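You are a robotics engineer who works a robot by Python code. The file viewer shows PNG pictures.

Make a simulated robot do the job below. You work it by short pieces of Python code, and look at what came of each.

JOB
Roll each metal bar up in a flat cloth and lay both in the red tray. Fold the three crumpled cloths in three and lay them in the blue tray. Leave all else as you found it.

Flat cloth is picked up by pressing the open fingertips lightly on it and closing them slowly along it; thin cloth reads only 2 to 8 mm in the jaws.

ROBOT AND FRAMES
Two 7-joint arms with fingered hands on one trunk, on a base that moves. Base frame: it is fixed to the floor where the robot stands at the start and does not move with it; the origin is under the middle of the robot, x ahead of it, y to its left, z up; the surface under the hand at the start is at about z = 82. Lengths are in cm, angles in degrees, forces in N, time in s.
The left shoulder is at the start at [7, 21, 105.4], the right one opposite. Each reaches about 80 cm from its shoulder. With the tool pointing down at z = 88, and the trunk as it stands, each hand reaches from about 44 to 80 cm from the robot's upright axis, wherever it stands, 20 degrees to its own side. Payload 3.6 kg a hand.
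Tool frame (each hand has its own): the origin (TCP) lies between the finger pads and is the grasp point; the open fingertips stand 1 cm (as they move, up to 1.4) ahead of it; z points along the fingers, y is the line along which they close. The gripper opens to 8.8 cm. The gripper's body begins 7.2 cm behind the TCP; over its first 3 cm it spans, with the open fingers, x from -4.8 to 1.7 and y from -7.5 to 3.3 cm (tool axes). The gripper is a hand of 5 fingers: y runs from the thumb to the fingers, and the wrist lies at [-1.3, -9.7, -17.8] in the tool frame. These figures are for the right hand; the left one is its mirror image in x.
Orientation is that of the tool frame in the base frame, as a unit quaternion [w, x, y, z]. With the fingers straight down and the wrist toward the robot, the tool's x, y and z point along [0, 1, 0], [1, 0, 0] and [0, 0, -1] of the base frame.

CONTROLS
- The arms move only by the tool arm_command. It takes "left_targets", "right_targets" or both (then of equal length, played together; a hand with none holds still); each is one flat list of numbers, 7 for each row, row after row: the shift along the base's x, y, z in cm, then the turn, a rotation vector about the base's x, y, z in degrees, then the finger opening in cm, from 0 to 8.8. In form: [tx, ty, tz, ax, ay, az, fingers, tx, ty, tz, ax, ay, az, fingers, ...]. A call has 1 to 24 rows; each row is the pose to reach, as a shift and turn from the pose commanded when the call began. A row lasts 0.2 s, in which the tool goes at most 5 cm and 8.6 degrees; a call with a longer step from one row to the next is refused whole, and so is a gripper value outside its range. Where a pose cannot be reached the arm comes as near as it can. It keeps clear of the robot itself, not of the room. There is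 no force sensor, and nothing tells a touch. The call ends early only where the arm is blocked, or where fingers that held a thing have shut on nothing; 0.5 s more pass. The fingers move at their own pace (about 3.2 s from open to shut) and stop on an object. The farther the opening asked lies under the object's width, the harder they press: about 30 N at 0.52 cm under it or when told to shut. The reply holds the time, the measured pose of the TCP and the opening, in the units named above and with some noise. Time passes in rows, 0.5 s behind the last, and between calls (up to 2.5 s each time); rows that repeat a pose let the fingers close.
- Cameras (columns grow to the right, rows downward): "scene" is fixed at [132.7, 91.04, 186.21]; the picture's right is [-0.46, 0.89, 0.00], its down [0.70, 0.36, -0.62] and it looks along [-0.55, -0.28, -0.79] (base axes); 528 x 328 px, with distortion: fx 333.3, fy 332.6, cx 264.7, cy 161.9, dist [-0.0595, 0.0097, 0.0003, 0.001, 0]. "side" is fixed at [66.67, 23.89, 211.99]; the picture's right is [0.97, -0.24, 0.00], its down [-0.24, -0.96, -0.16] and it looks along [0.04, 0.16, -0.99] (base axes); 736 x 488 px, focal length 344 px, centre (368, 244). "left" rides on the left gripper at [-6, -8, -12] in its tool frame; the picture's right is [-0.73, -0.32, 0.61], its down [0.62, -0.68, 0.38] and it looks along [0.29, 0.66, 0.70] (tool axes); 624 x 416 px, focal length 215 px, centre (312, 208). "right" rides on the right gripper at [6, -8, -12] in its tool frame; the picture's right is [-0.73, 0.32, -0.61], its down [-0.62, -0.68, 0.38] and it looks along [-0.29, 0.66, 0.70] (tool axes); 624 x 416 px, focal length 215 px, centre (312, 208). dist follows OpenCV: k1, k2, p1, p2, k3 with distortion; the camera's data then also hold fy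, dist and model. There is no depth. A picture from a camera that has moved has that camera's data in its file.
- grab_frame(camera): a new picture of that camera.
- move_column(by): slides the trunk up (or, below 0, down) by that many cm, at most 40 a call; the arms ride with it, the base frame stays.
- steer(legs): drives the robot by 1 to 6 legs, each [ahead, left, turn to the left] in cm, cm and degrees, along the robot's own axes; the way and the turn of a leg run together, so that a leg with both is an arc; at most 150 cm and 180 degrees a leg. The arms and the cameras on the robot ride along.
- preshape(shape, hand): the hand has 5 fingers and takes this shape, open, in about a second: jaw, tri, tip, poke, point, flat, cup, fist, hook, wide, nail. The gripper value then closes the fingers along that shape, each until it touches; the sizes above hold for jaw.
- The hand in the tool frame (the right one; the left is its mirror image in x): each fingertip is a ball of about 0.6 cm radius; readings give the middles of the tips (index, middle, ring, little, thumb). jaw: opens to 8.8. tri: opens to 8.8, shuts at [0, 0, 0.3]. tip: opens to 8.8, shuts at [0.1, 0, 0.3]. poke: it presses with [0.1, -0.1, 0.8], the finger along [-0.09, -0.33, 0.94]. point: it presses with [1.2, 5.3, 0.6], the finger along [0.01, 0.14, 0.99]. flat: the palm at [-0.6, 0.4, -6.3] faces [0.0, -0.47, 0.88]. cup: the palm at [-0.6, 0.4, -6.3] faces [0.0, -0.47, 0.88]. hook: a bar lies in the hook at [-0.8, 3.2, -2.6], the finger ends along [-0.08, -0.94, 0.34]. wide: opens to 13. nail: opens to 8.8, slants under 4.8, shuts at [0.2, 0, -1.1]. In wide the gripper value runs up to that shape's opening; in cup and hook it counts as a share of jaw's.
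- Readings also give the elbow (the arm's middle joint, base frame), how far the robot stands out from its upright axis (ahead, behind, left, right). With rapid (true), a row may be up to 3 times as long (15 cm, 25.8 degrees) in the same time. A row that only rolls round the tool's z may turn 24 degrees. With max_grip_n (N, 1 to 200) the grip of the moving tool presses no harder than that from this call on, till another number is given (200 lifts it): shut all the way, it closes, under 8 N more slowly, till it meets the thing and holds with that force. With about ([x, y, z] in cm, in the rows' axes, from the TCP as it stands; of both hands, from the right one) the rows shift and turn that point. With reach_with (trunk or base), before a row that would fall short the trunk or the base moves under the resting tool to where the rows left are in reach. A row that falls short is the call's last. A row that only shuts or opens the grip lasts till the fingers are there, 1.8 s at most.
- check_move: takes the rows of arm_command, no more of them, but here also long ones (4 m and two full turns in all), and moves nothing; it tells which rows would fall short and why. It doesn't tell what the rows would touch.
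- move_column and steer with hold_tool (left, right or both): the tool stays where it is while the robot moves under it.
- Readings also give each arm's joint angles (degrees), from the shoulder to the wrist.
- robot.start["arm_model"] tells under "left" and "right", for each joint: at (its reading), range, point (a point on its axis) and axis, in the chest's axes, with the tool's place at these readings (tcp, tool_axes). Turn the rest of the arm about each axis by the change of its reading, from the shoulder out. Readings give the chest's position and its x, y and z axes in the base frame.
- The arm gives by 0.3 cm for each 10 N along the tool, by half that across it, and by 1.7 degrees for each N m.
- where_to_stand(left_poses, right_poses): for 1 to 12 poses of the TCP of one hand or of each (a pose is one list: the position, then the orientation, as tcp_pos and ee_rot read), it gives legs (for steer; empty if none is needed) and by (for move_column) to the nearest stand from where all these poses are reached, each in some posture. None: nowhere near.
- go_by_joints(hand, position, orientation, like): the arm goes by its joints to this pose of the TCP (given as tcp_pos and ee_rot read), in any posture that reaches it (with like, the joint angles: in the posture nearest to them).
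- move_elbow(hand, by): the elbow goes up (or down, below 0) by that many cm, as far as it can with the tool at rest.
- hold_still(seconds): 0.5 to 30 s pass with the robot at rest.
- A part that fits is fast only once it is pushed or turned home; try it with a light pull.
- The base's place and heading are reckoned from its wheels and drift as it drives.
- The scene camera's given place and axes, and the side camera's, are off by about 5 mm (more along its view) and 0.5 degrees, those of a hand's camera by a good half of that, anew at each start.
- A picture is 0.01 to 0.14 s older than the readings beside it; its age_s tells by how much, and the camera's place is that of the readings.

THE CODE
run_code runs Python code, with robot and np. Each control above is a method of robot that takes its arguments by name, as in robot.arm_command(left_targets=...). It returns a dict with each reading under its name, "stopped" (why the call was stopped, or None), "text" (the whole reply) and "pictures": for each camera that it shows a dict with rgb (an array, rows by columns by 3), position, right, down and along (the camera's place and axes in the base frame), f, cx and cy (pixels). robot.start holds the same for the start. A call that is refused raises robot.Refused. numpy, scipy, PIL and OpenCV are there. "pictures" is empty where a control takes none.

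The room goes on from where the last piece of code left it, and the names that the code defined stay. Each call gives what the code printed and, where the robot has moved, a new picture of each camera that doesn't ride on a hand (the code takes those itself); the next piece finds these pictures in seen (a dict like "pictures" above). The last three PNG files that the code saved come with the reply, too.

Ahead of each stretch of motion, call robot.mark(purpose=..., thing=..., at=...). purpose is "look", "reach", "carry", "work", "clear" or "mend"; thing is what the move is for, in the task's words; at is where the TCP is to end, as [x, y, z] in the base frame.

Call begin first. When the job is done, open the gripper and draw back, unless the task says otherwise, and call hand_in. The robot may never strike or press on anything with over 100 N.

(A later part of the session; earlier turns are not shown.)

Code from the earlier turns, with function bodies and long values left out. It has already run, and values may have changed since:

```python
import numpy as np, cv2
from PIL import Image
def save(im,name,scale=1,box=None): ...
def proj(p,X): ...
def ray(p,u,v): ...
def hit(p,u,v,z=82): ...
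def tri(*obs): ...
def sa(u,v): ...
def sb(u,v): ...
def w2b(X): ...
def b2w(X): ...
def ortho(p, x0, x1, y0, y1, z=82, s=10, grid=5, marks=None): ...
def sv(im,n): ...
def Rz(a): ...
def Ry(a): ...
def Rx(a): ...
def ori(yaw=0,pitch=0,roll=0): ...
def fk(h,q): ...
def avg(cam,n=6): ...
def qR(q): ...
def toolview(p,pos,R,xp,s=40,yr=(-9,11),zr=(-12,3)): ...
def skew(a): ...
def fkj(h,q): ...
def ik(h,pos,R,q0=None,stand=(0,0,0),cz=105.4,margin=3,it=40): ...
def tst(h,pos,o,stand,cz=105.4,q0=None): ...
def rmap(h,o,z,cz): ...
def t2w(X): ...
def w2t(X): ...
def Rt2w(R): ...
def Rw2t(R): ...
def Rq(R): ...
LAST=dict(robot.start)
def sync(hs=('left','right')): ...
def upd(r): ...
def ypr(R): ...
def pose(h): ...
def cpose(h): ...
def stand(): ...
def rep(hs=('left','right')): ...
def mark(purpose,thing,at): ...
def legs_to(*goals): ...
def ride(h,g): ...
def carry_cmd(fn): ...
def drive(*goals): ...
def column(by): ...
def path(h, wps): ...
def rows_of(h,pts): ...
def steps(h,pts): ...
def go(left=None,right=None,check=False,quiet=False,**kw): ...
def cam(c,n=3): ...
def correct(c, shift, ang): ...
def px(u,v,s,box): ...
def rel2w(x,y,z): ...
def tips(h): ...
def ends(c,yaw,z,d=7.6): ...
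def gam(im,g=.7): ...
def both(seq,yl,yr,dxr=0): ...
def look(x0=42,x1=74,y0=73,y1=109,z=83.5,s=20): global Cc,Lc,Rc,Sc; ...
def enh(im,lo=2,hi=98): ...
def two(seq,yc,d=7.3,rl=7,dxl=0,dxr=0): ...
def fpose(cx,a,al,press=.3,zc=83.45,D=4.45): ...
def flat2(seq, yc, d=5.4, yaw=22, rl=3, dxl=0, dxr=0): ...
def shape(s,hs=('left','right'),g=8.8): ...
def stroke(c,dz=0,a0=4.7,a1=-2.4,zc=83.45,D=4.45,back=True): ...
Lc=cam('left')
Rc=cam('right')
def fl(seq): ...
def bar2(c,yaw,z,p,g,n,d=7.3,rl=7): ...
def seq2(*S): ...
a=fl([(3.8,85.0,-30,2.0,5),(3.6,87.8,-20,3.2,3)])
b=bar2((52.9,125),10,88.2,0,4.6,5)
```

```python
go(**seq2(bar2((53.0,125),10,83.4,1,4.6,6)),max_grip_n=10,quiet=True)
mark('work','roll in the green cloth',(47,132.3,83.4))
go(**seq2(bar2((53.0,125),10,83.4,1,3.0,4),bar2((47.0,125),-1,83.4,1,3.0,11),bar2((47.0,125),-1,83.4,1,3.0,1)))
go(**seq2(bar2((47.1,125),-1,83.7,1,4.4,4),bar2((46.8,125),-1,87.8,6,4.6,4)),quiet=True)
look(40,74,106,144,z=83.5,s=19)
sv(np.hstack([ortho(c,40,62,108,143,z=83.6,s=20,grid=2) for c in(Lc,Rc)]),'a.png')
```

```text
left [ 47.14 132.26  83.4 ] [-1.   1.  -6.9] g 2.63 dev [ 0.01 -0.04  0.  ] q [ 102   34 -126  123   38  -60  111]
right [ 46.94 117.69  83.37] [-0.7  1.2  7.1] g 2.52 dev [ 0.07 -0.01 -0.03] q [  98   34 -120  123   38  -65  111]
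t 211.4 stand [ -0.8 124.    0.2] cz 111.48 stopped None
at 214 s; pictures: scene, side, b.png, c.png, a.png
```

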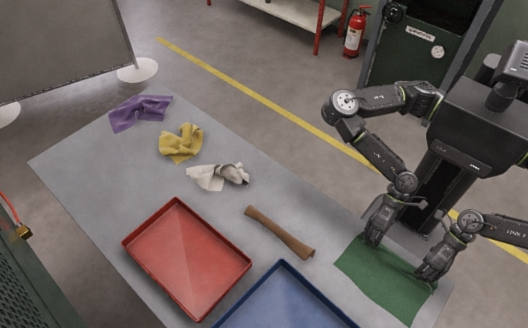

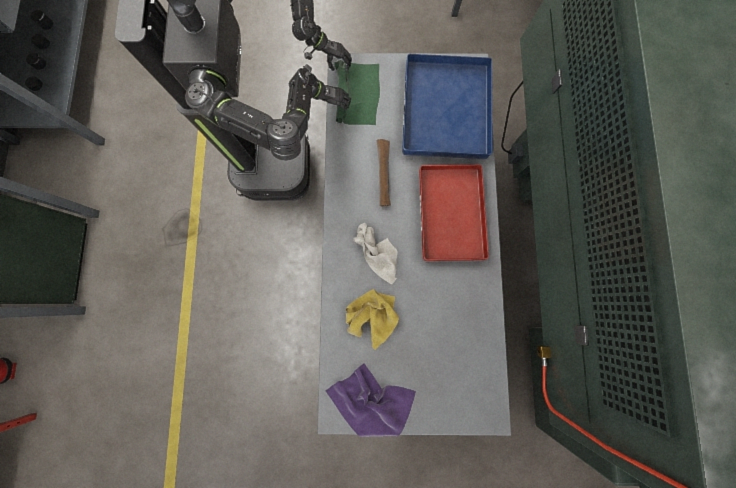

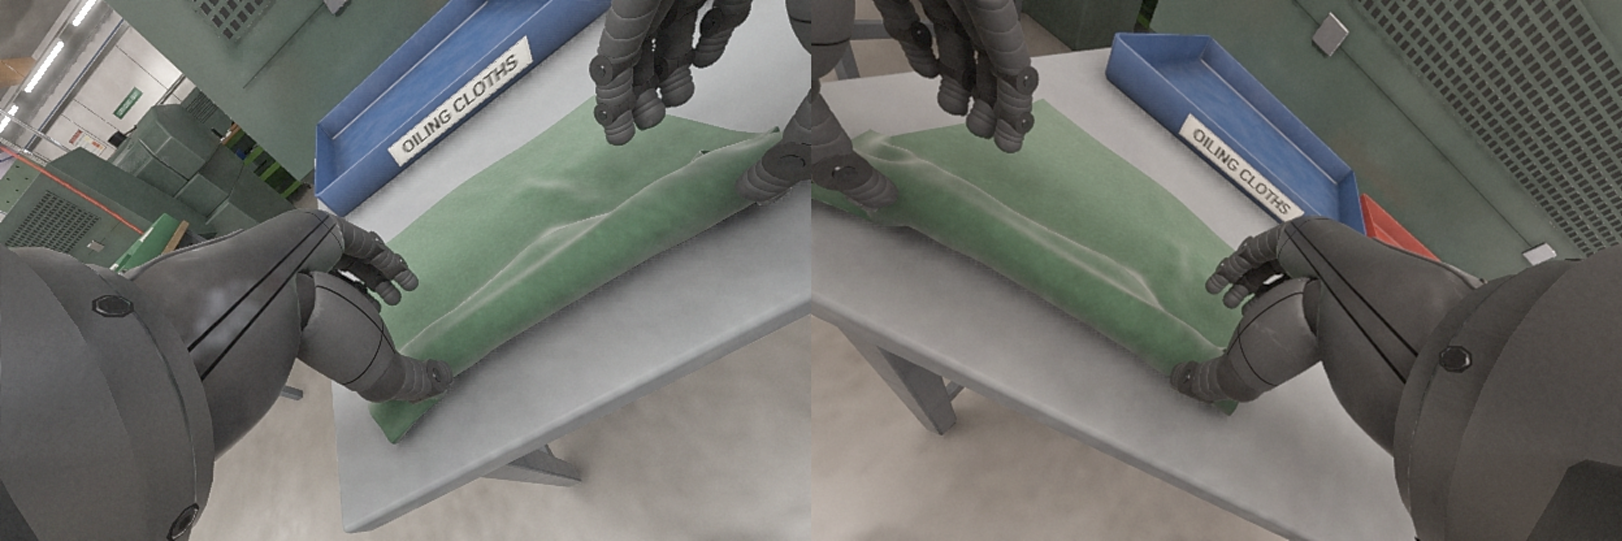

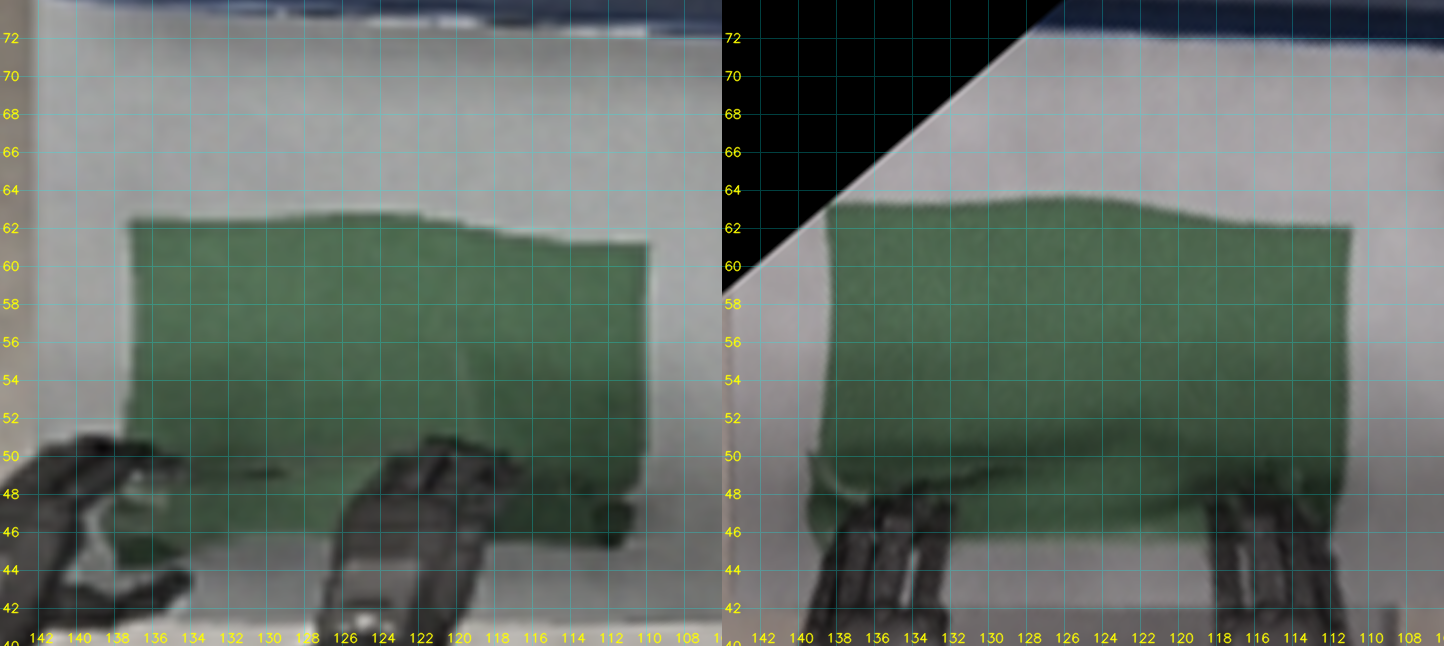

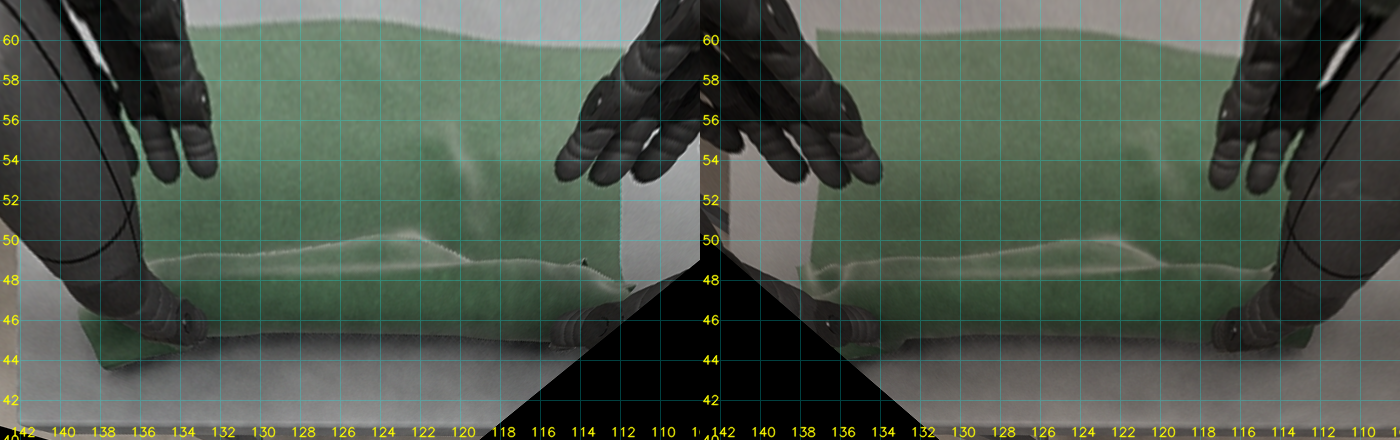

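```python
ST=(83.65,4.25)
shape('flat',g=8.0)
mark('work','roll in the green cloth',(40,130.2,80))
a=flat2([(47,2.9,12,-2.5,6)+ST,(47,2.9,12,.4,4)+ST,(45.3,4.6,12,.42,6)+ST],124.8,yaw=20)
r=go(**a,check=True)
if 'every row is in reach' in r['text']:
    go(**a,max_grip_n=200)
    look(40,70,106,144,z=83.5,s=19)
```

```text
left rows 16 max step 1.3 cm 3.6 deg
right rows 16 max step 1.2 cm 3.9 deg
every row is in reach
left fingertips at the last pose, as now bent (base frame): [[75.9, 115.0, 84.4], [77.8, 115.9, 84.5], [78.1, 118.0, 84.5], [77.4, 120.6, 84.5], [71.5, 114.9, 85.7]]
right fingertips at the last pose, as now bent (base frame): [[74.6, 109.4, 84.3], [75.8, 107.7, 84.3], [75.0, 105.9, 83.8], [73.2, 103.8, 84.1], [70.6, 111.8, 85.6]]
left [ 39.79 130.18  80.07] [-18.8  20.8  -6.9] g 0.0 dev [-0.04 -0.02  0.03] q [  77   43 -122  135  -10  -70  110]
right [ 39.89 119.42  80.16] [18.9 20.7  7.1] g 8.06 dev [0.06 0.02 0.12] q [  76   42 -120  135   -9  -72  109]
t 220.1 stand [ -0.8 124.    0.2] cz 111.57 stopped None
at 222 s; pictures: scene, side, b.png, c.png
```

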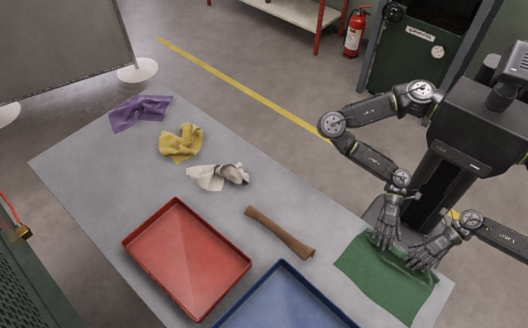

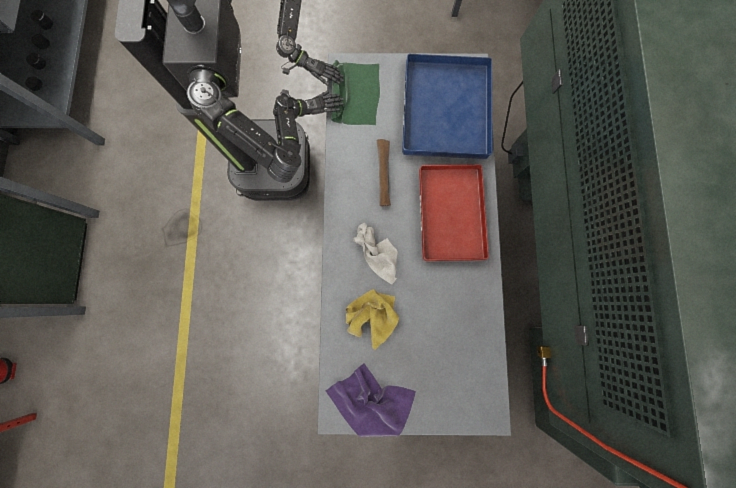

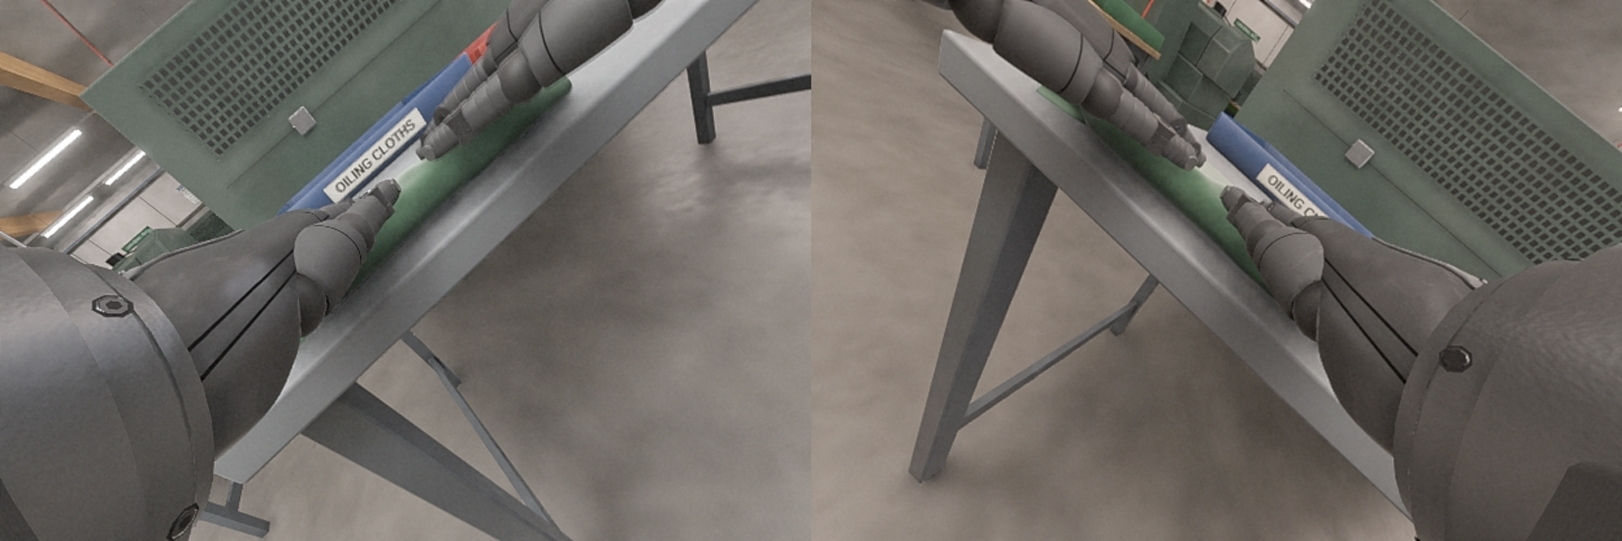

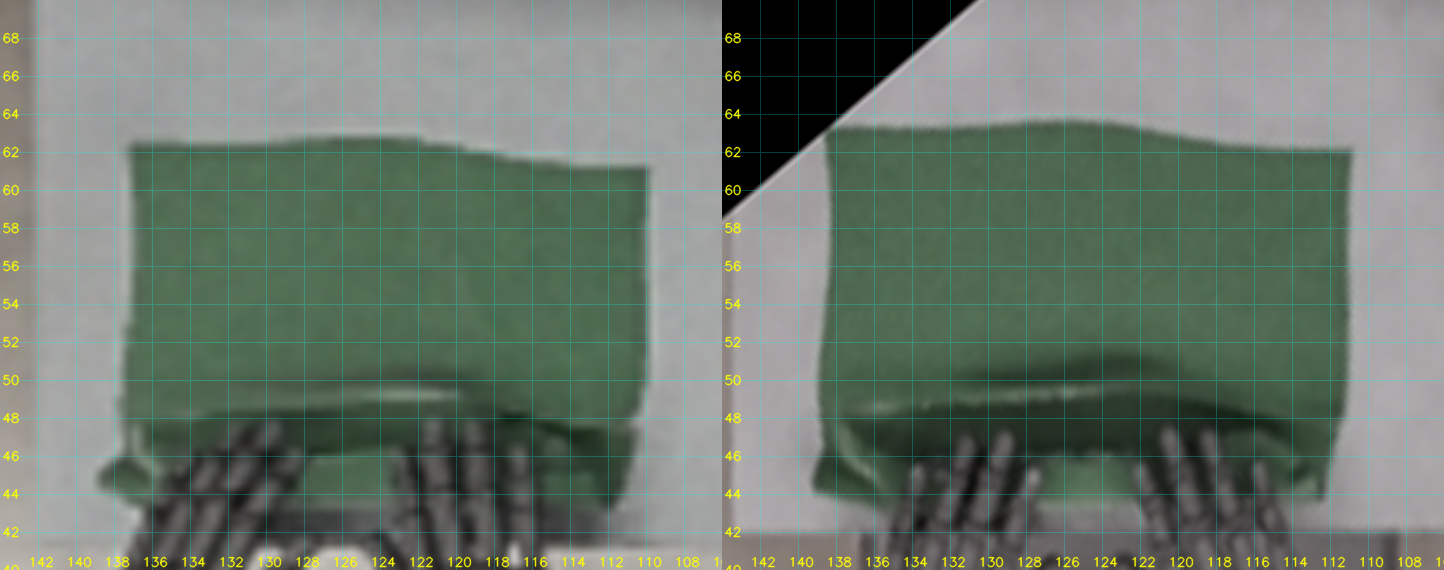

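```python
mark('work','roll in the green cloth',(47,130.2,79.3))
go(**flat2([(45.2,4.5,12,.58,1)+ST,(48.7,1.0,12,.5,12)+ST],124.8,yaw=20))
look(40,70,106,144,z=83.5,s=19)
```

```text
left [ 46.61 130.14  79.52] [-19.   21.2  -7.3] g 0.0 dev [-0.12 -0.06  0.31] q [  80   41 -120  123   -5  -58  110]
right [ 46.62 119.47  79.42] [18.8 20.9  7.4] g 0.0 dev [-0.11  0.07  0.21] q [  79   40 -118  123   -4  -60  109]
t 225.8 stand [ -0.8 124.    0.2] cz 111.63 stopped None
at 228 s; pictures: scene, side, b.png, c.png
```

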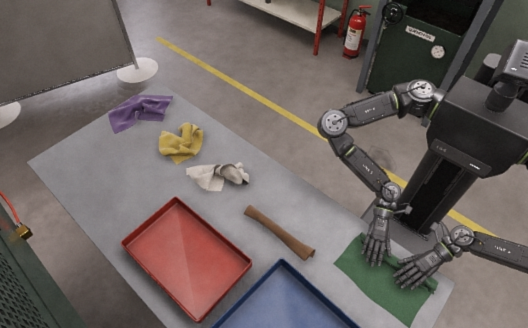

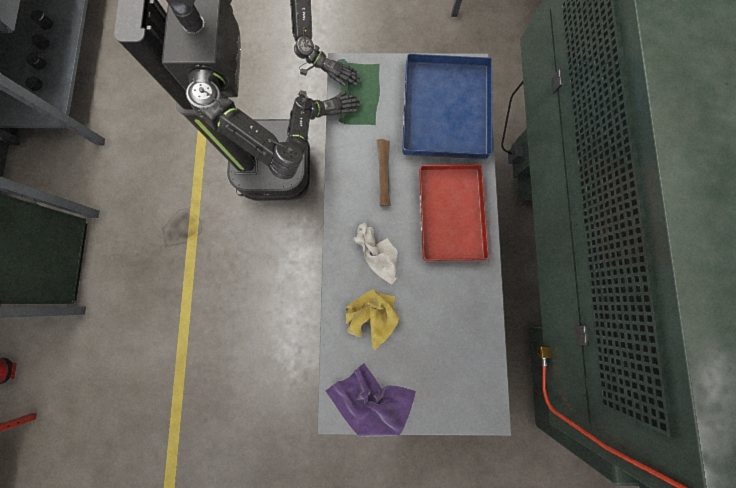

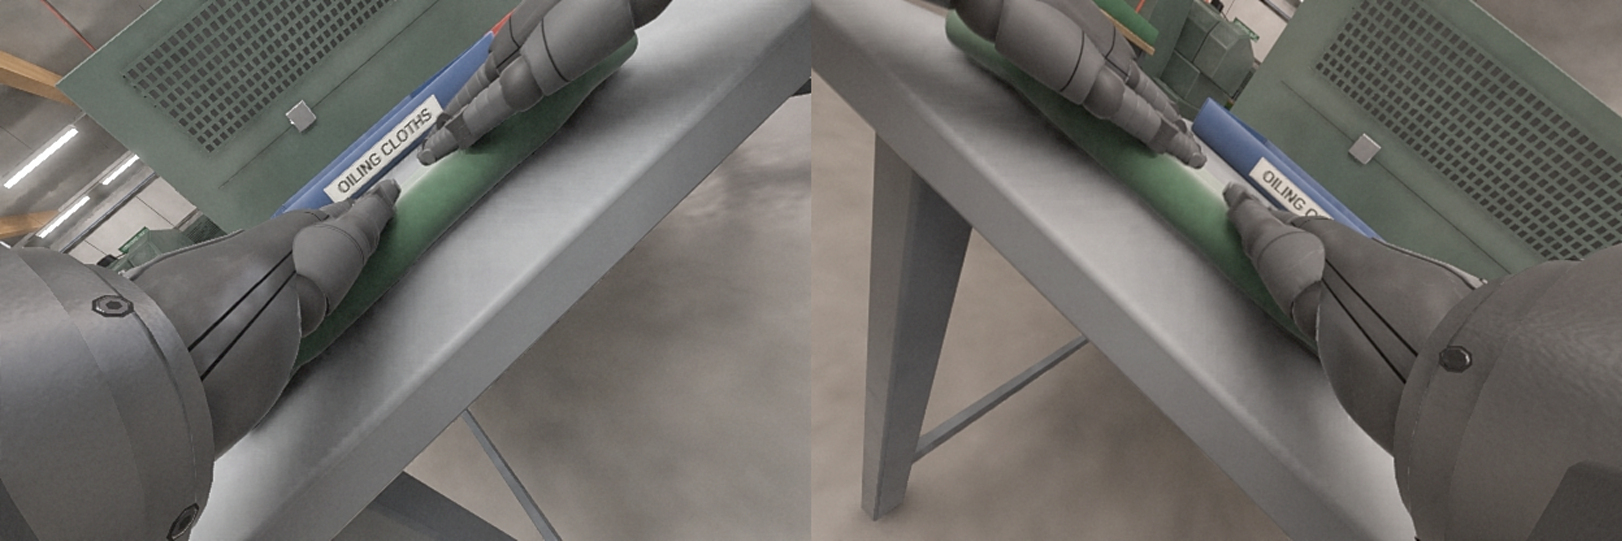

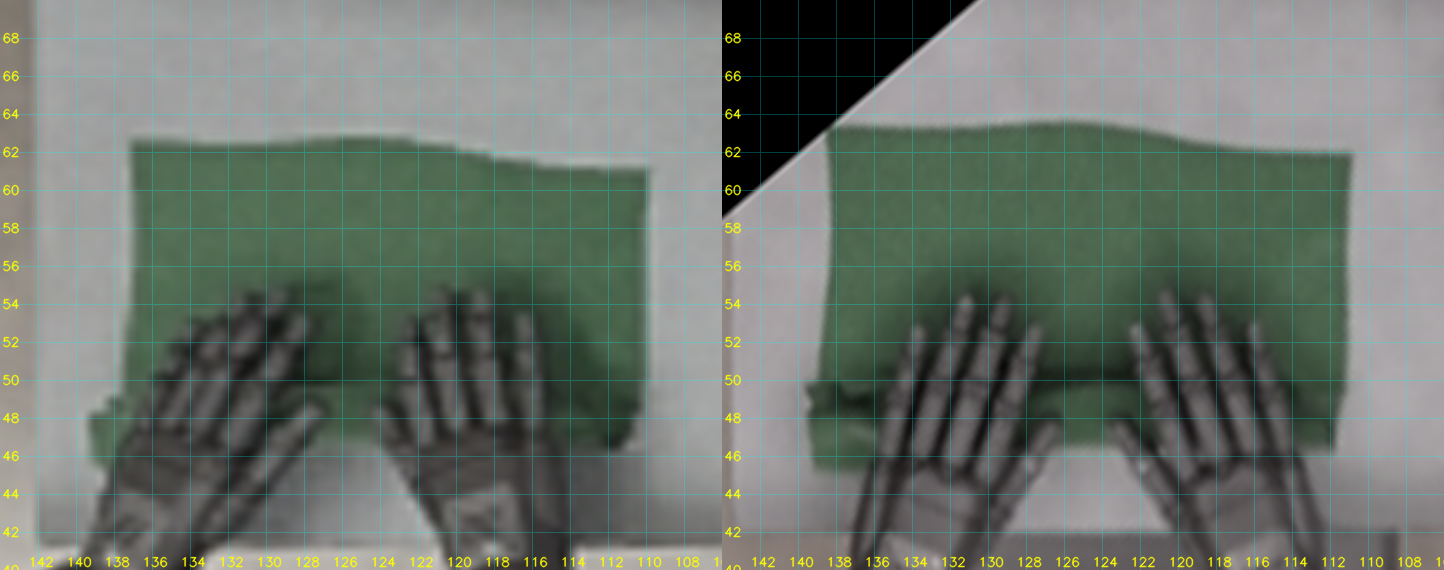

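```python
mark('work','roll in the green cloth',(53.6,130.2,79))
go(**flat2([(50.1,-0.4,12,0.15,5)+ST,(52.1,-2.4,12,-.15,7)+ST],124.8,yaw=20))
look(40,70,106,144,z=83.5,s=19)
```

```text
left [ 53.47 130.16  79.44] [-19.1  20.8  -7.3] g 0.0 dev [-0.13 -0.04  0.3 ] q [  82   38 -118  109    1  -46  108]
right [ 53.47 119.46  79.44] [19.1 20.7  7.3] g 0.0 dev [-0.13  0.06  0.3 ] q [  81   37 -116  109    2  -48  107]
t 231.4 stand [ -0.8 124.    0.2] cz 111.6 stopped None
at 231 s; pictures: scene, side, b.png, c.png
```

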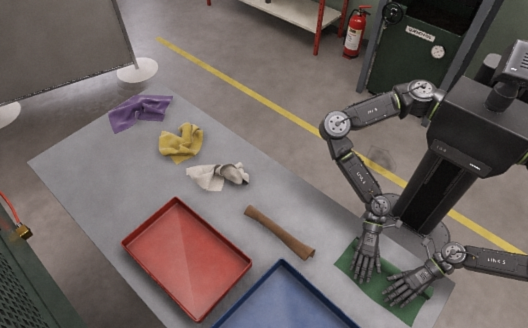

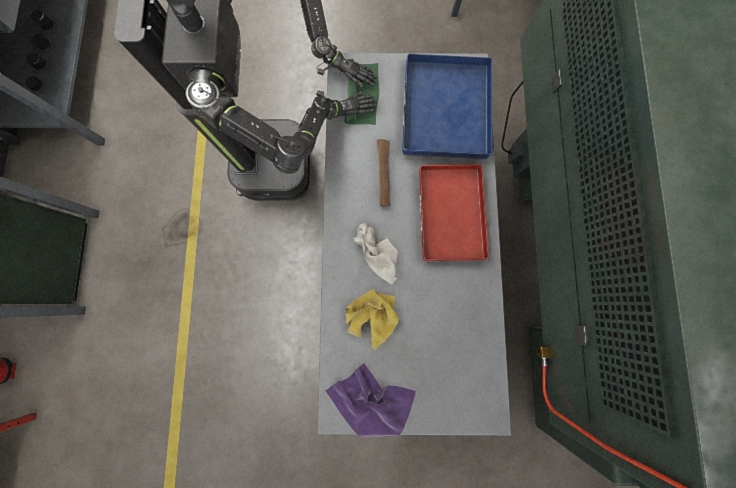

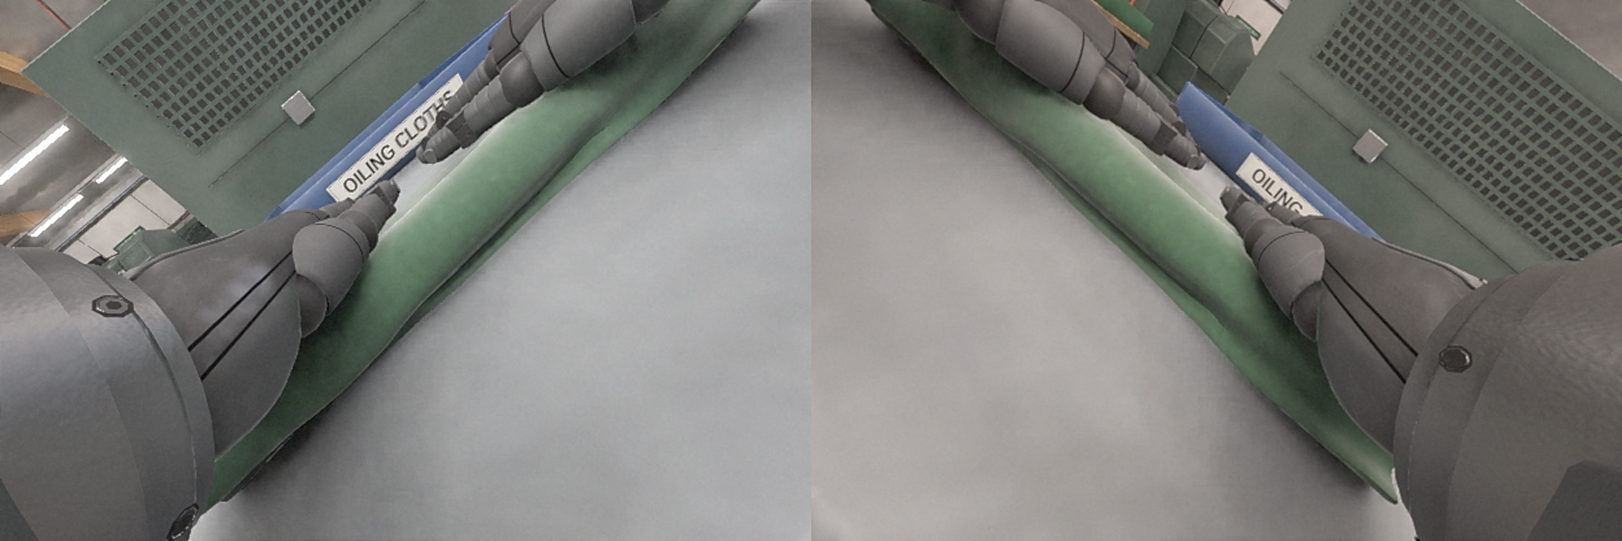

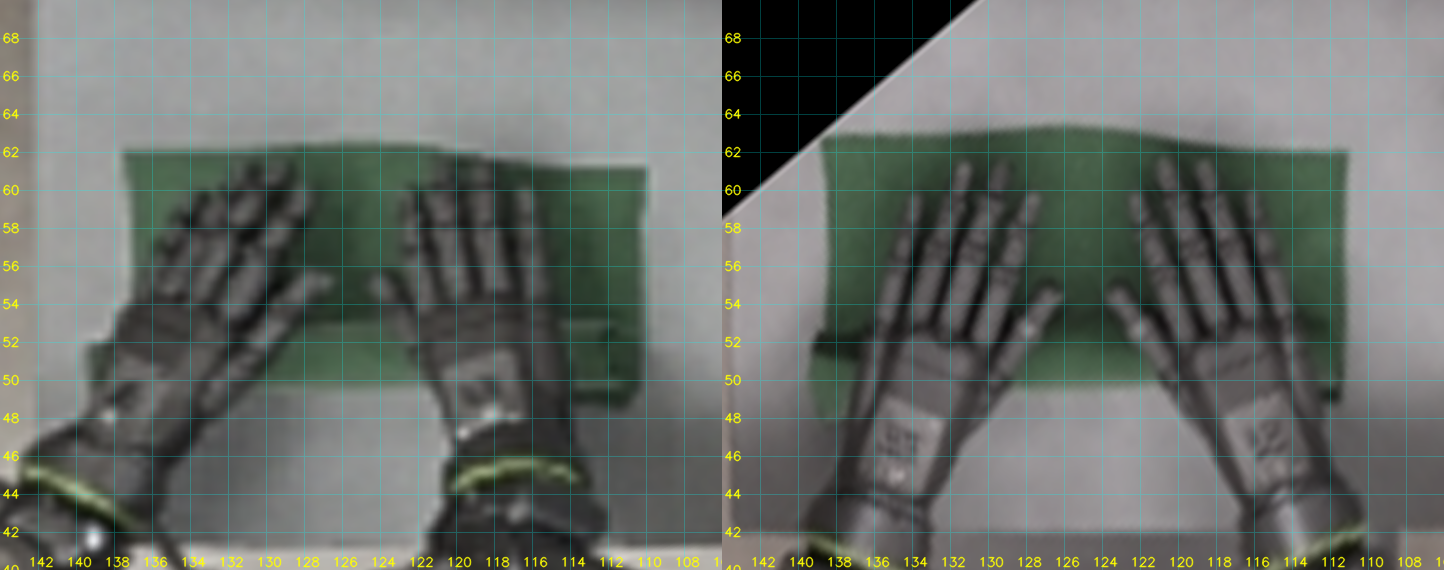

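```python
mark('work','roll in the green cloth',(60,130.2,79))
go(**flat2(stroke(51.5,dz=-0.05,zc=83.65,D=4.25),124.8,yaw=20))
look(44,74,106,144,z=83.5,s=19)
```

```text
left [ 60.09 130.13  79.37] [-18.9  20.6  -7.3] g 0.0 dev [-0.01 -0.07  0.18] q [  84   32 -118   94    6  -36  107]
right [ 60.2  119.48  79.35] [18.9 20.4  7.1] g 0.0 dev [0.1  0.08 0.16] q [  83   31 -116   94    7  -37  105]
t 236.5 stand [ -0.8 124.    0.2] cz 111.55 stopped None
at 238 s; pictures: scene, side, b.png, c.png
```

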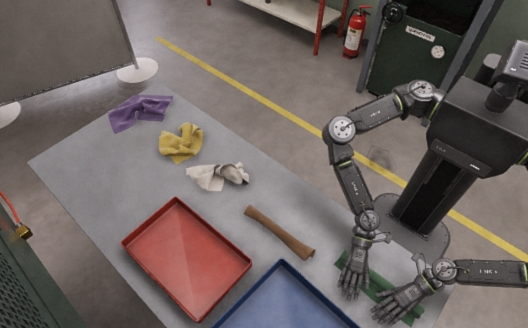

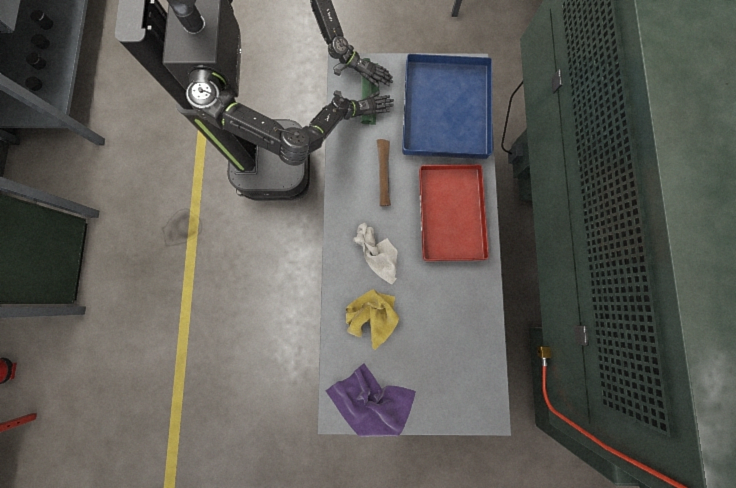

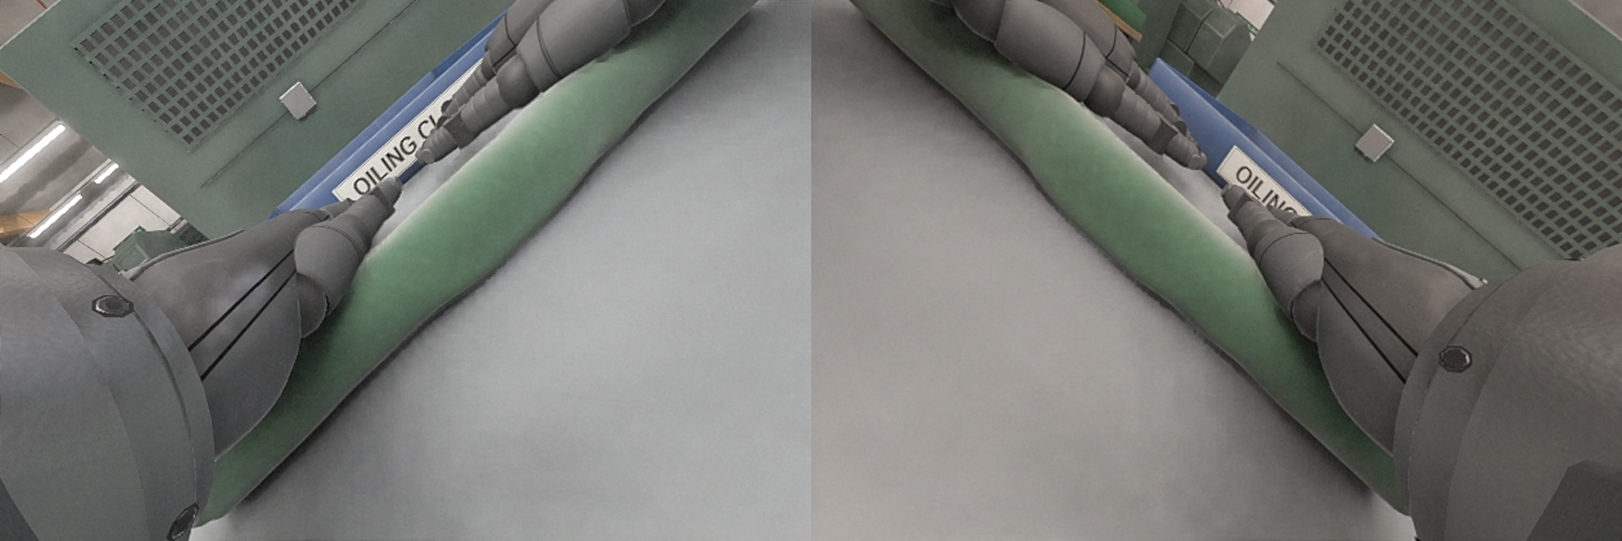

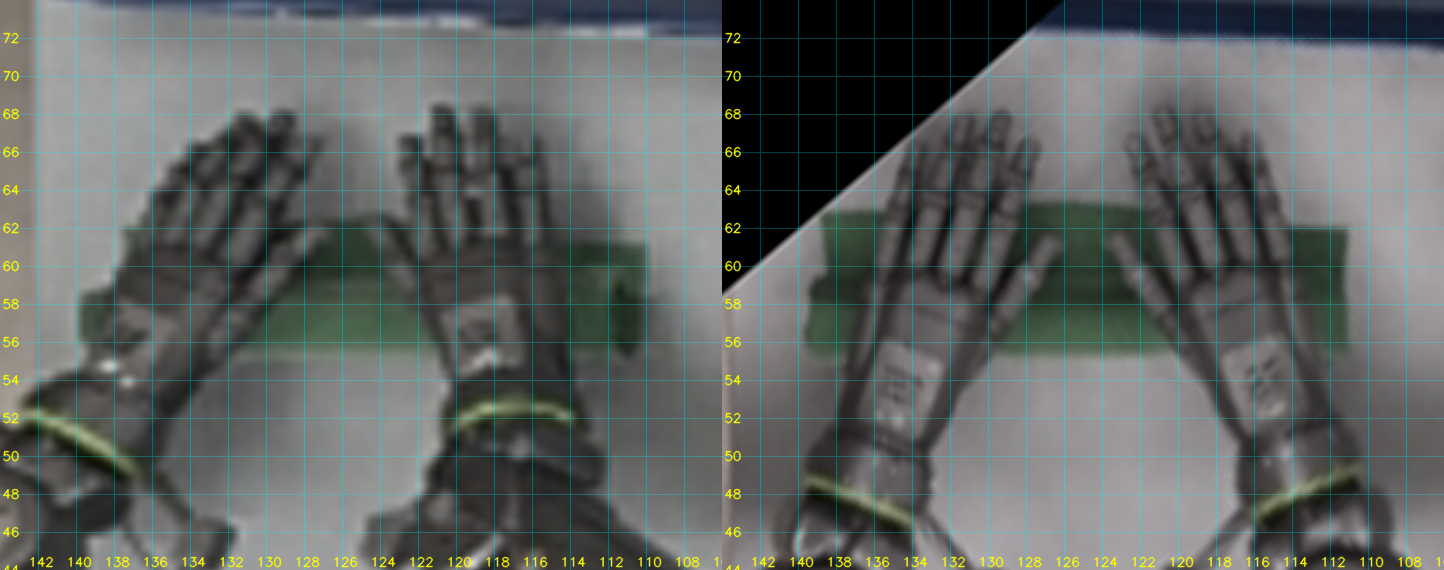

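```python
mark('work','roll in the green cloth',(63.7,130.2,79))
S_=stroke(57.4,dz=-0.05,zc=83.65,D=4.25,a1=-1.3);S_[-1]=S_[-1][:4]+(3,)+S_[-1][5:]
go(**flat2(S_,124.8,yaw=20))
look(48,76,106,144,z=83.5,s=19);im0=np.array(Image.open('c.png'))
mark('reach','roll in the green cloth',(62,132,83.7))
go(left=[((63,130.3,81.8),None,None,2),((61.5,132.1,89.5),(0,4,-7),None,6)],right=[((63,119.3,81.8),None,None,2),((61.5,117.5,89.5),(0,4,7),None,6)],quiet=True)
shape('jaw')
look(48,76,106,144,z=83.7,s=19)
sv(np.hstack([ortho(c,52,72,108,143,z=83.7,s=20,grid=2) for c in(Lc,Rc)]),'a.png')
```

```text
left [ 63.69 130.07  79.6 ] [-18.9  21.   -7.2] g 8.06 dev [-0.11 -0.13  0.34] q [  84   28 -118   84    8  -29  106]
right [ 63.72 119.43  79.57] [18.9 20.7  7.4] g 0.0 dev [-0.08  0.03  0.31] q [  83   28 -116   84   10  -31  104]
t 242.7 stand [ -0.8 124.    0.2] cz 111.73 stopped None
at 248 s; pictures: scene, side, b.png, c.png, a.png
```

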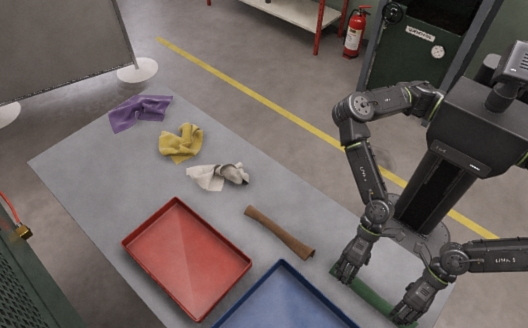

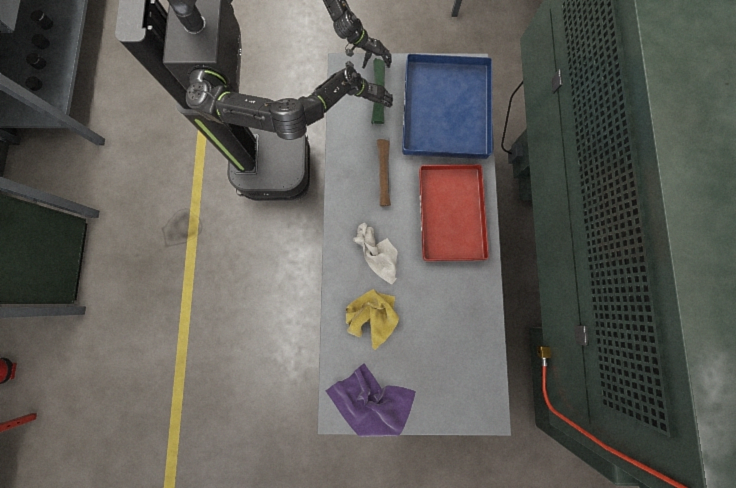

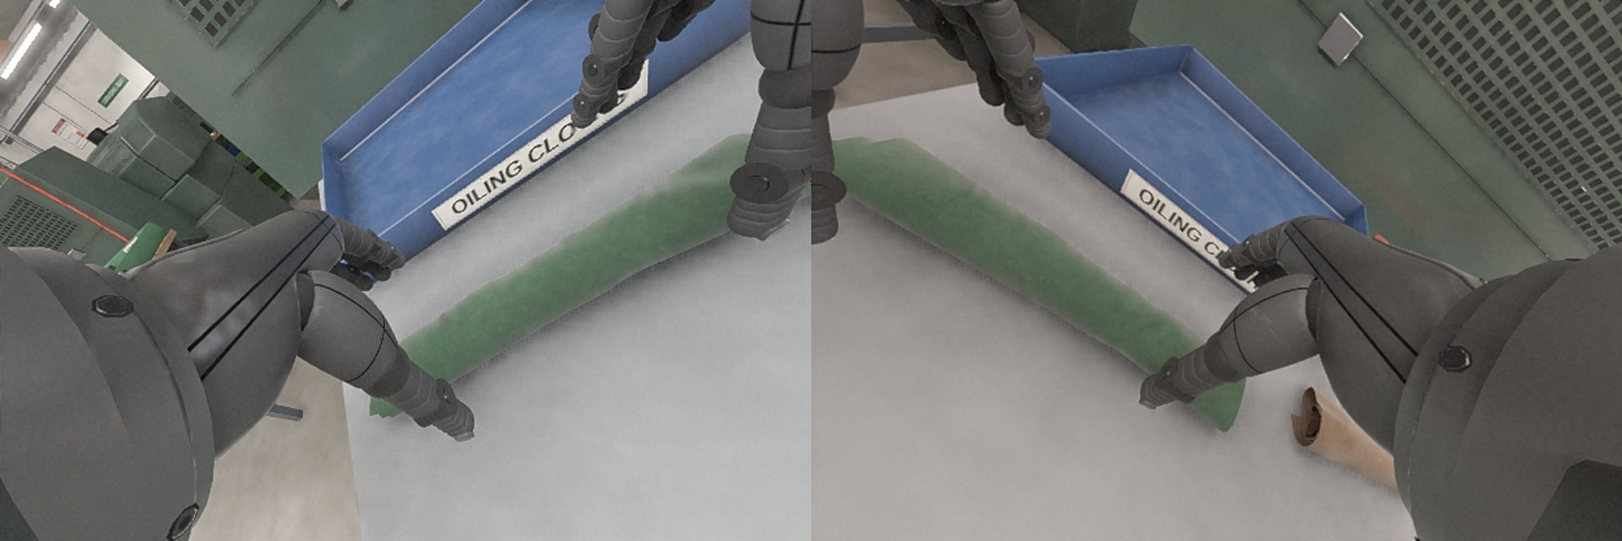

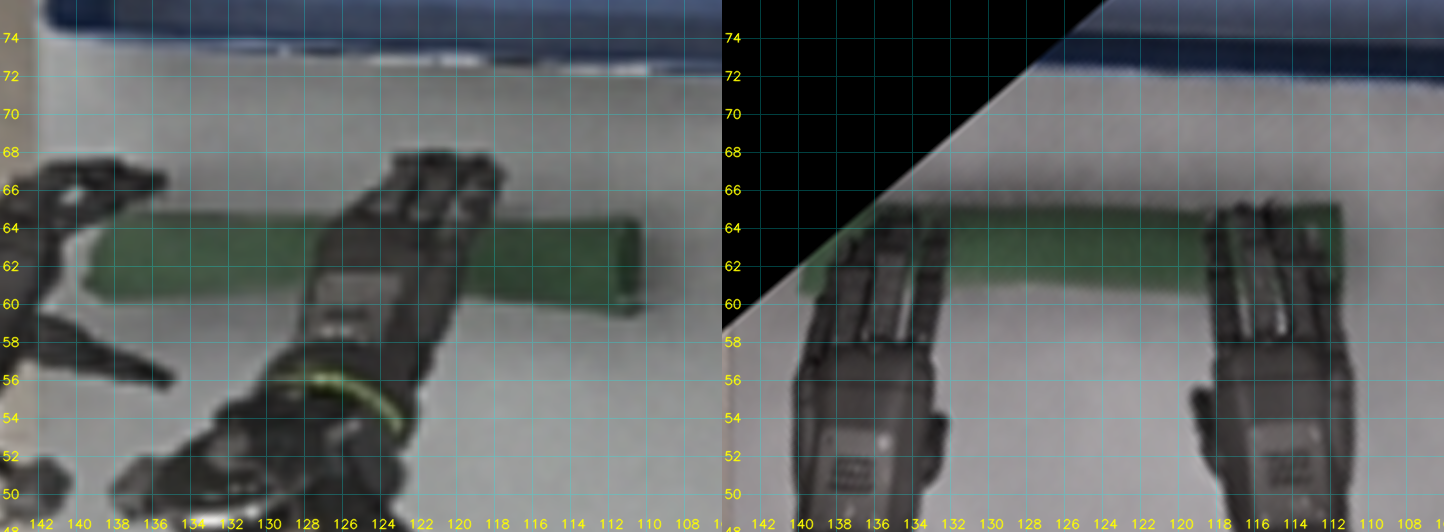

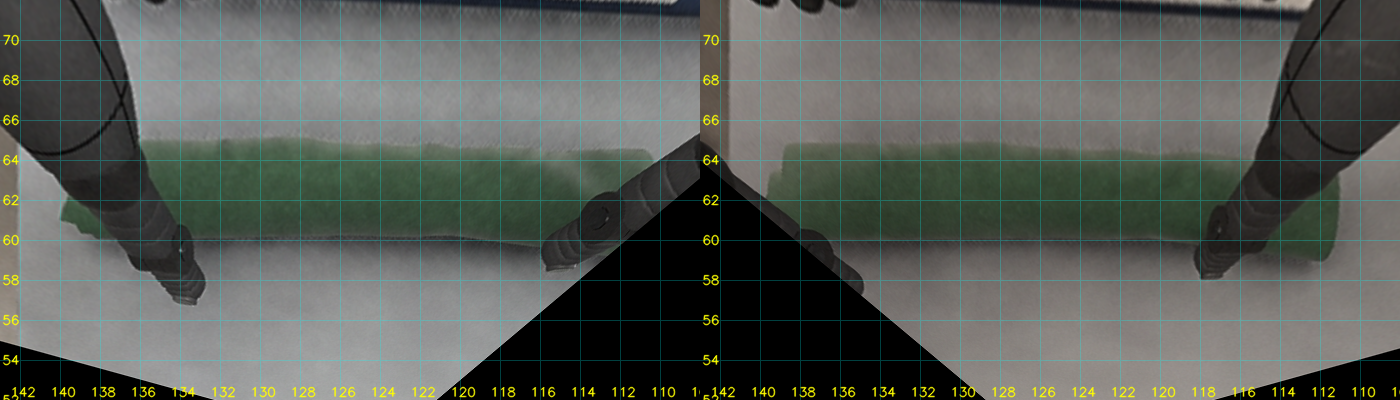

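```python
go(**seq2(bar2((62.5,125),-1,86.5,0,5.8,6,d=7.2),bar2((62.5,125),-1,83.25,0,5.4,4,d=7.2)),max_grip_n=22,quiet=True)
go(left=[(None,None,0,2)],right=[(None,None,0,2)]);print(tips('left').round(1),tips('right').round(1))
mark('carry','roll in the green cloth',(91,80.8,84))
go(**seq2(bar2((62.5,125),-1,86,0,0,4,d=7.2)))
look(48,76,106,144,z=86,s=19);print(LAST['left_fingertips'],LAST['right_fingertips'])
```

```text
left [ 62.64 132.18  83.1 ] [-0.9  0.2 -7.1] g 2.2 dev [ 0.02 -0.02 -0.15] q [  99   22 -124   83   61  -40   84]
right [ 62.48 117.79  83.14] [-0.9  0.1  7. ] g 2.01 dev [ 0.11 -0.02 -0.11] q [ 100   21 -126   84   60  -41   89]
t 252.2 stand [ -0.8 124.    0.2] cz 111.56 stopped None
[[ 64.4 131.6  82.8]
 [ 64.3 133.   82.7]
 [ 64.  134.4  82.7]
 [ 64.1 135.9  83.6]
 [ 60.9 132.   82.9]] [[ 64.3 118.3  82.8]
 [ 63.9 116.9  82.7]
 [ 63.8 115.5  82.8]
 [ 63.6 114.1  83.7]
 [ 61.  117.8  82.9]]
left [ 62.7  132.24  85.76] [-0.8 -0.  -7.1] g 1.93 dev [ 0.07  0.04 -0.24] q [ 102   24 -123   85   65  -42   81]
right [ 62.54 117.75  85.84] [-1.   0.1  7.1] g 1.52 dev [ 0.17 -0.05 -0.16] q [ 103   22 -124   86   64  -43   87]
t 253.8 stand [ -0.8 124.    0.2] cz 111.56 stopped None
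[[-0.41, 1.77, 0.38], [0.92, 1.64, 0.32], [2.27, 1.36, 0.09], [3.69, 1.34, -0.92], [-0.13, -1.72, 0.21]] [[0.58, 1.69, 0.34], [-0.9, 1.3, 0.41], [-2.29, 1.12, 0.01], [-3.43, 0.88, -0.98], [0.01, -1.52, 0.23]]
at 256 s; pictures: scene, side, b.png, c.png
```

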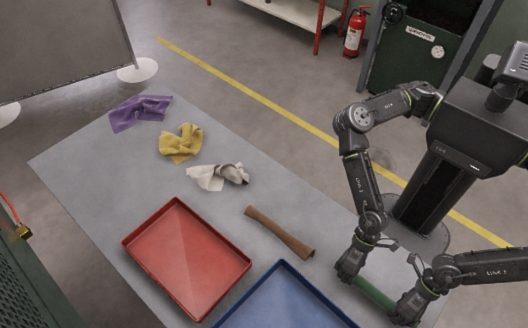

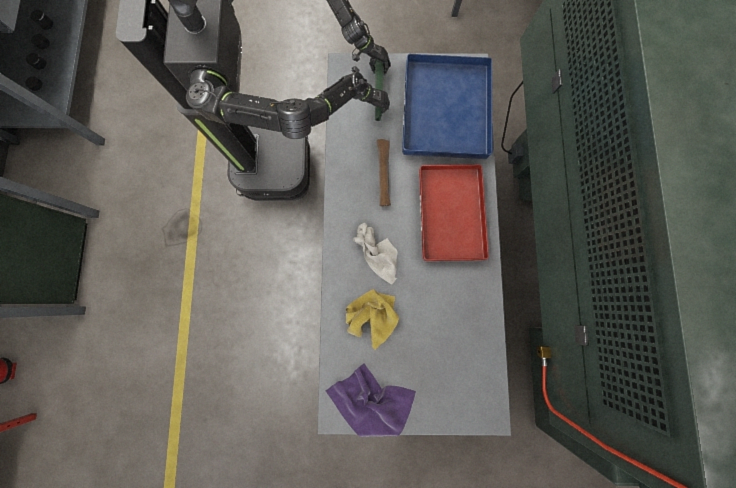

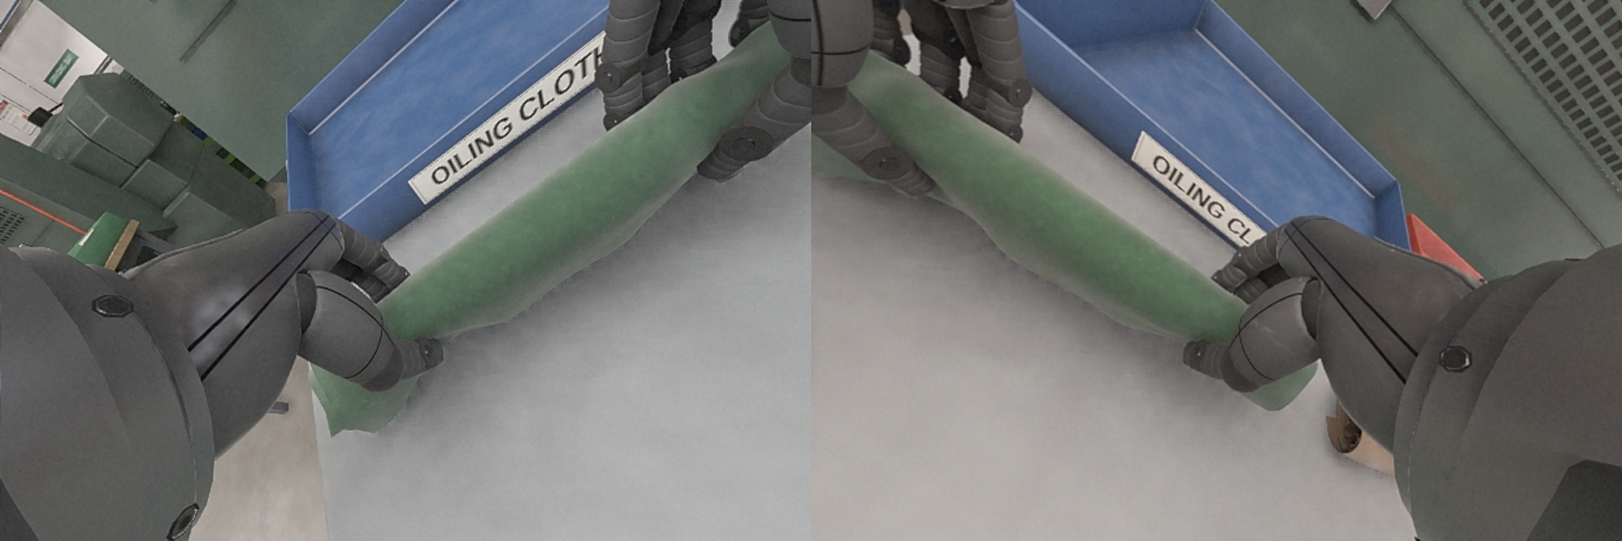

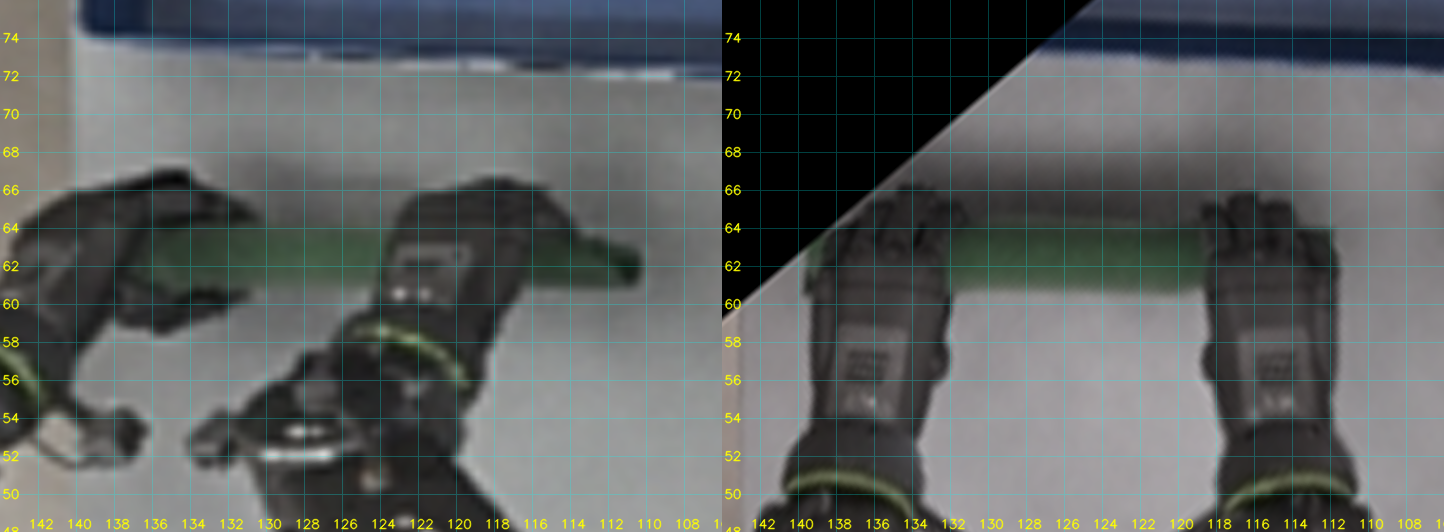

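```python
go(**seq2(bar2((64,124),0,93,2,0,7,d=7.2)),quiet=True)
drive((21,79,0))
Lc=cam('left');Rc=cam('right');Cc=cam('scene');Sc=cam('side');print(LAST['left_fingertips'],LAST['right_fingertips'])
sv(np.vstack([np.hstack([ortho(c,72,110,50,102,z=85.4,s=13,grid=2) for c in p]) for p in((Lc,Rc),(Sc,Cc))]),'a.png')
save(gam(np.hstack([Lc['rgb'],Rc['rgb']])),'b.png',1.3)
```

```text
[[21.8, -45.0, -0.2]]
left [86.67 87.14 92.84] [-0.4  1.9 -7.1] g 1.84 dev [ 0.07 -0.02 -0.25] q [ 108   23 -120   84   72  -46   76]
right [86.67 72.72 92.93] [-0.2  1.9  6.9] g 1.27 dev [ 0.11 -0.04 -0.23] q [ 108   25 -120   85   71  -46   77]
t 260.7 stand [21.9 80.3  0.5] cz 111.67 stopped None
[[-0.36, 1.66, 0.29], [0.88, 1.61, 0.25], [2.39, 1.32, 0.12], [3.79, 1.46, -0.95], [-0.1, -1.69, 0.25]] [[0.45, 1.59, 0.29], [-1.07, 0.79, 0.15], [-2.33, 0.85, -0.1], [-3.61, 0.65, -1.03], [-0.09, -1.13, 0.08]]
at 263 s; pictures: scene, side, a.png, b.png
```

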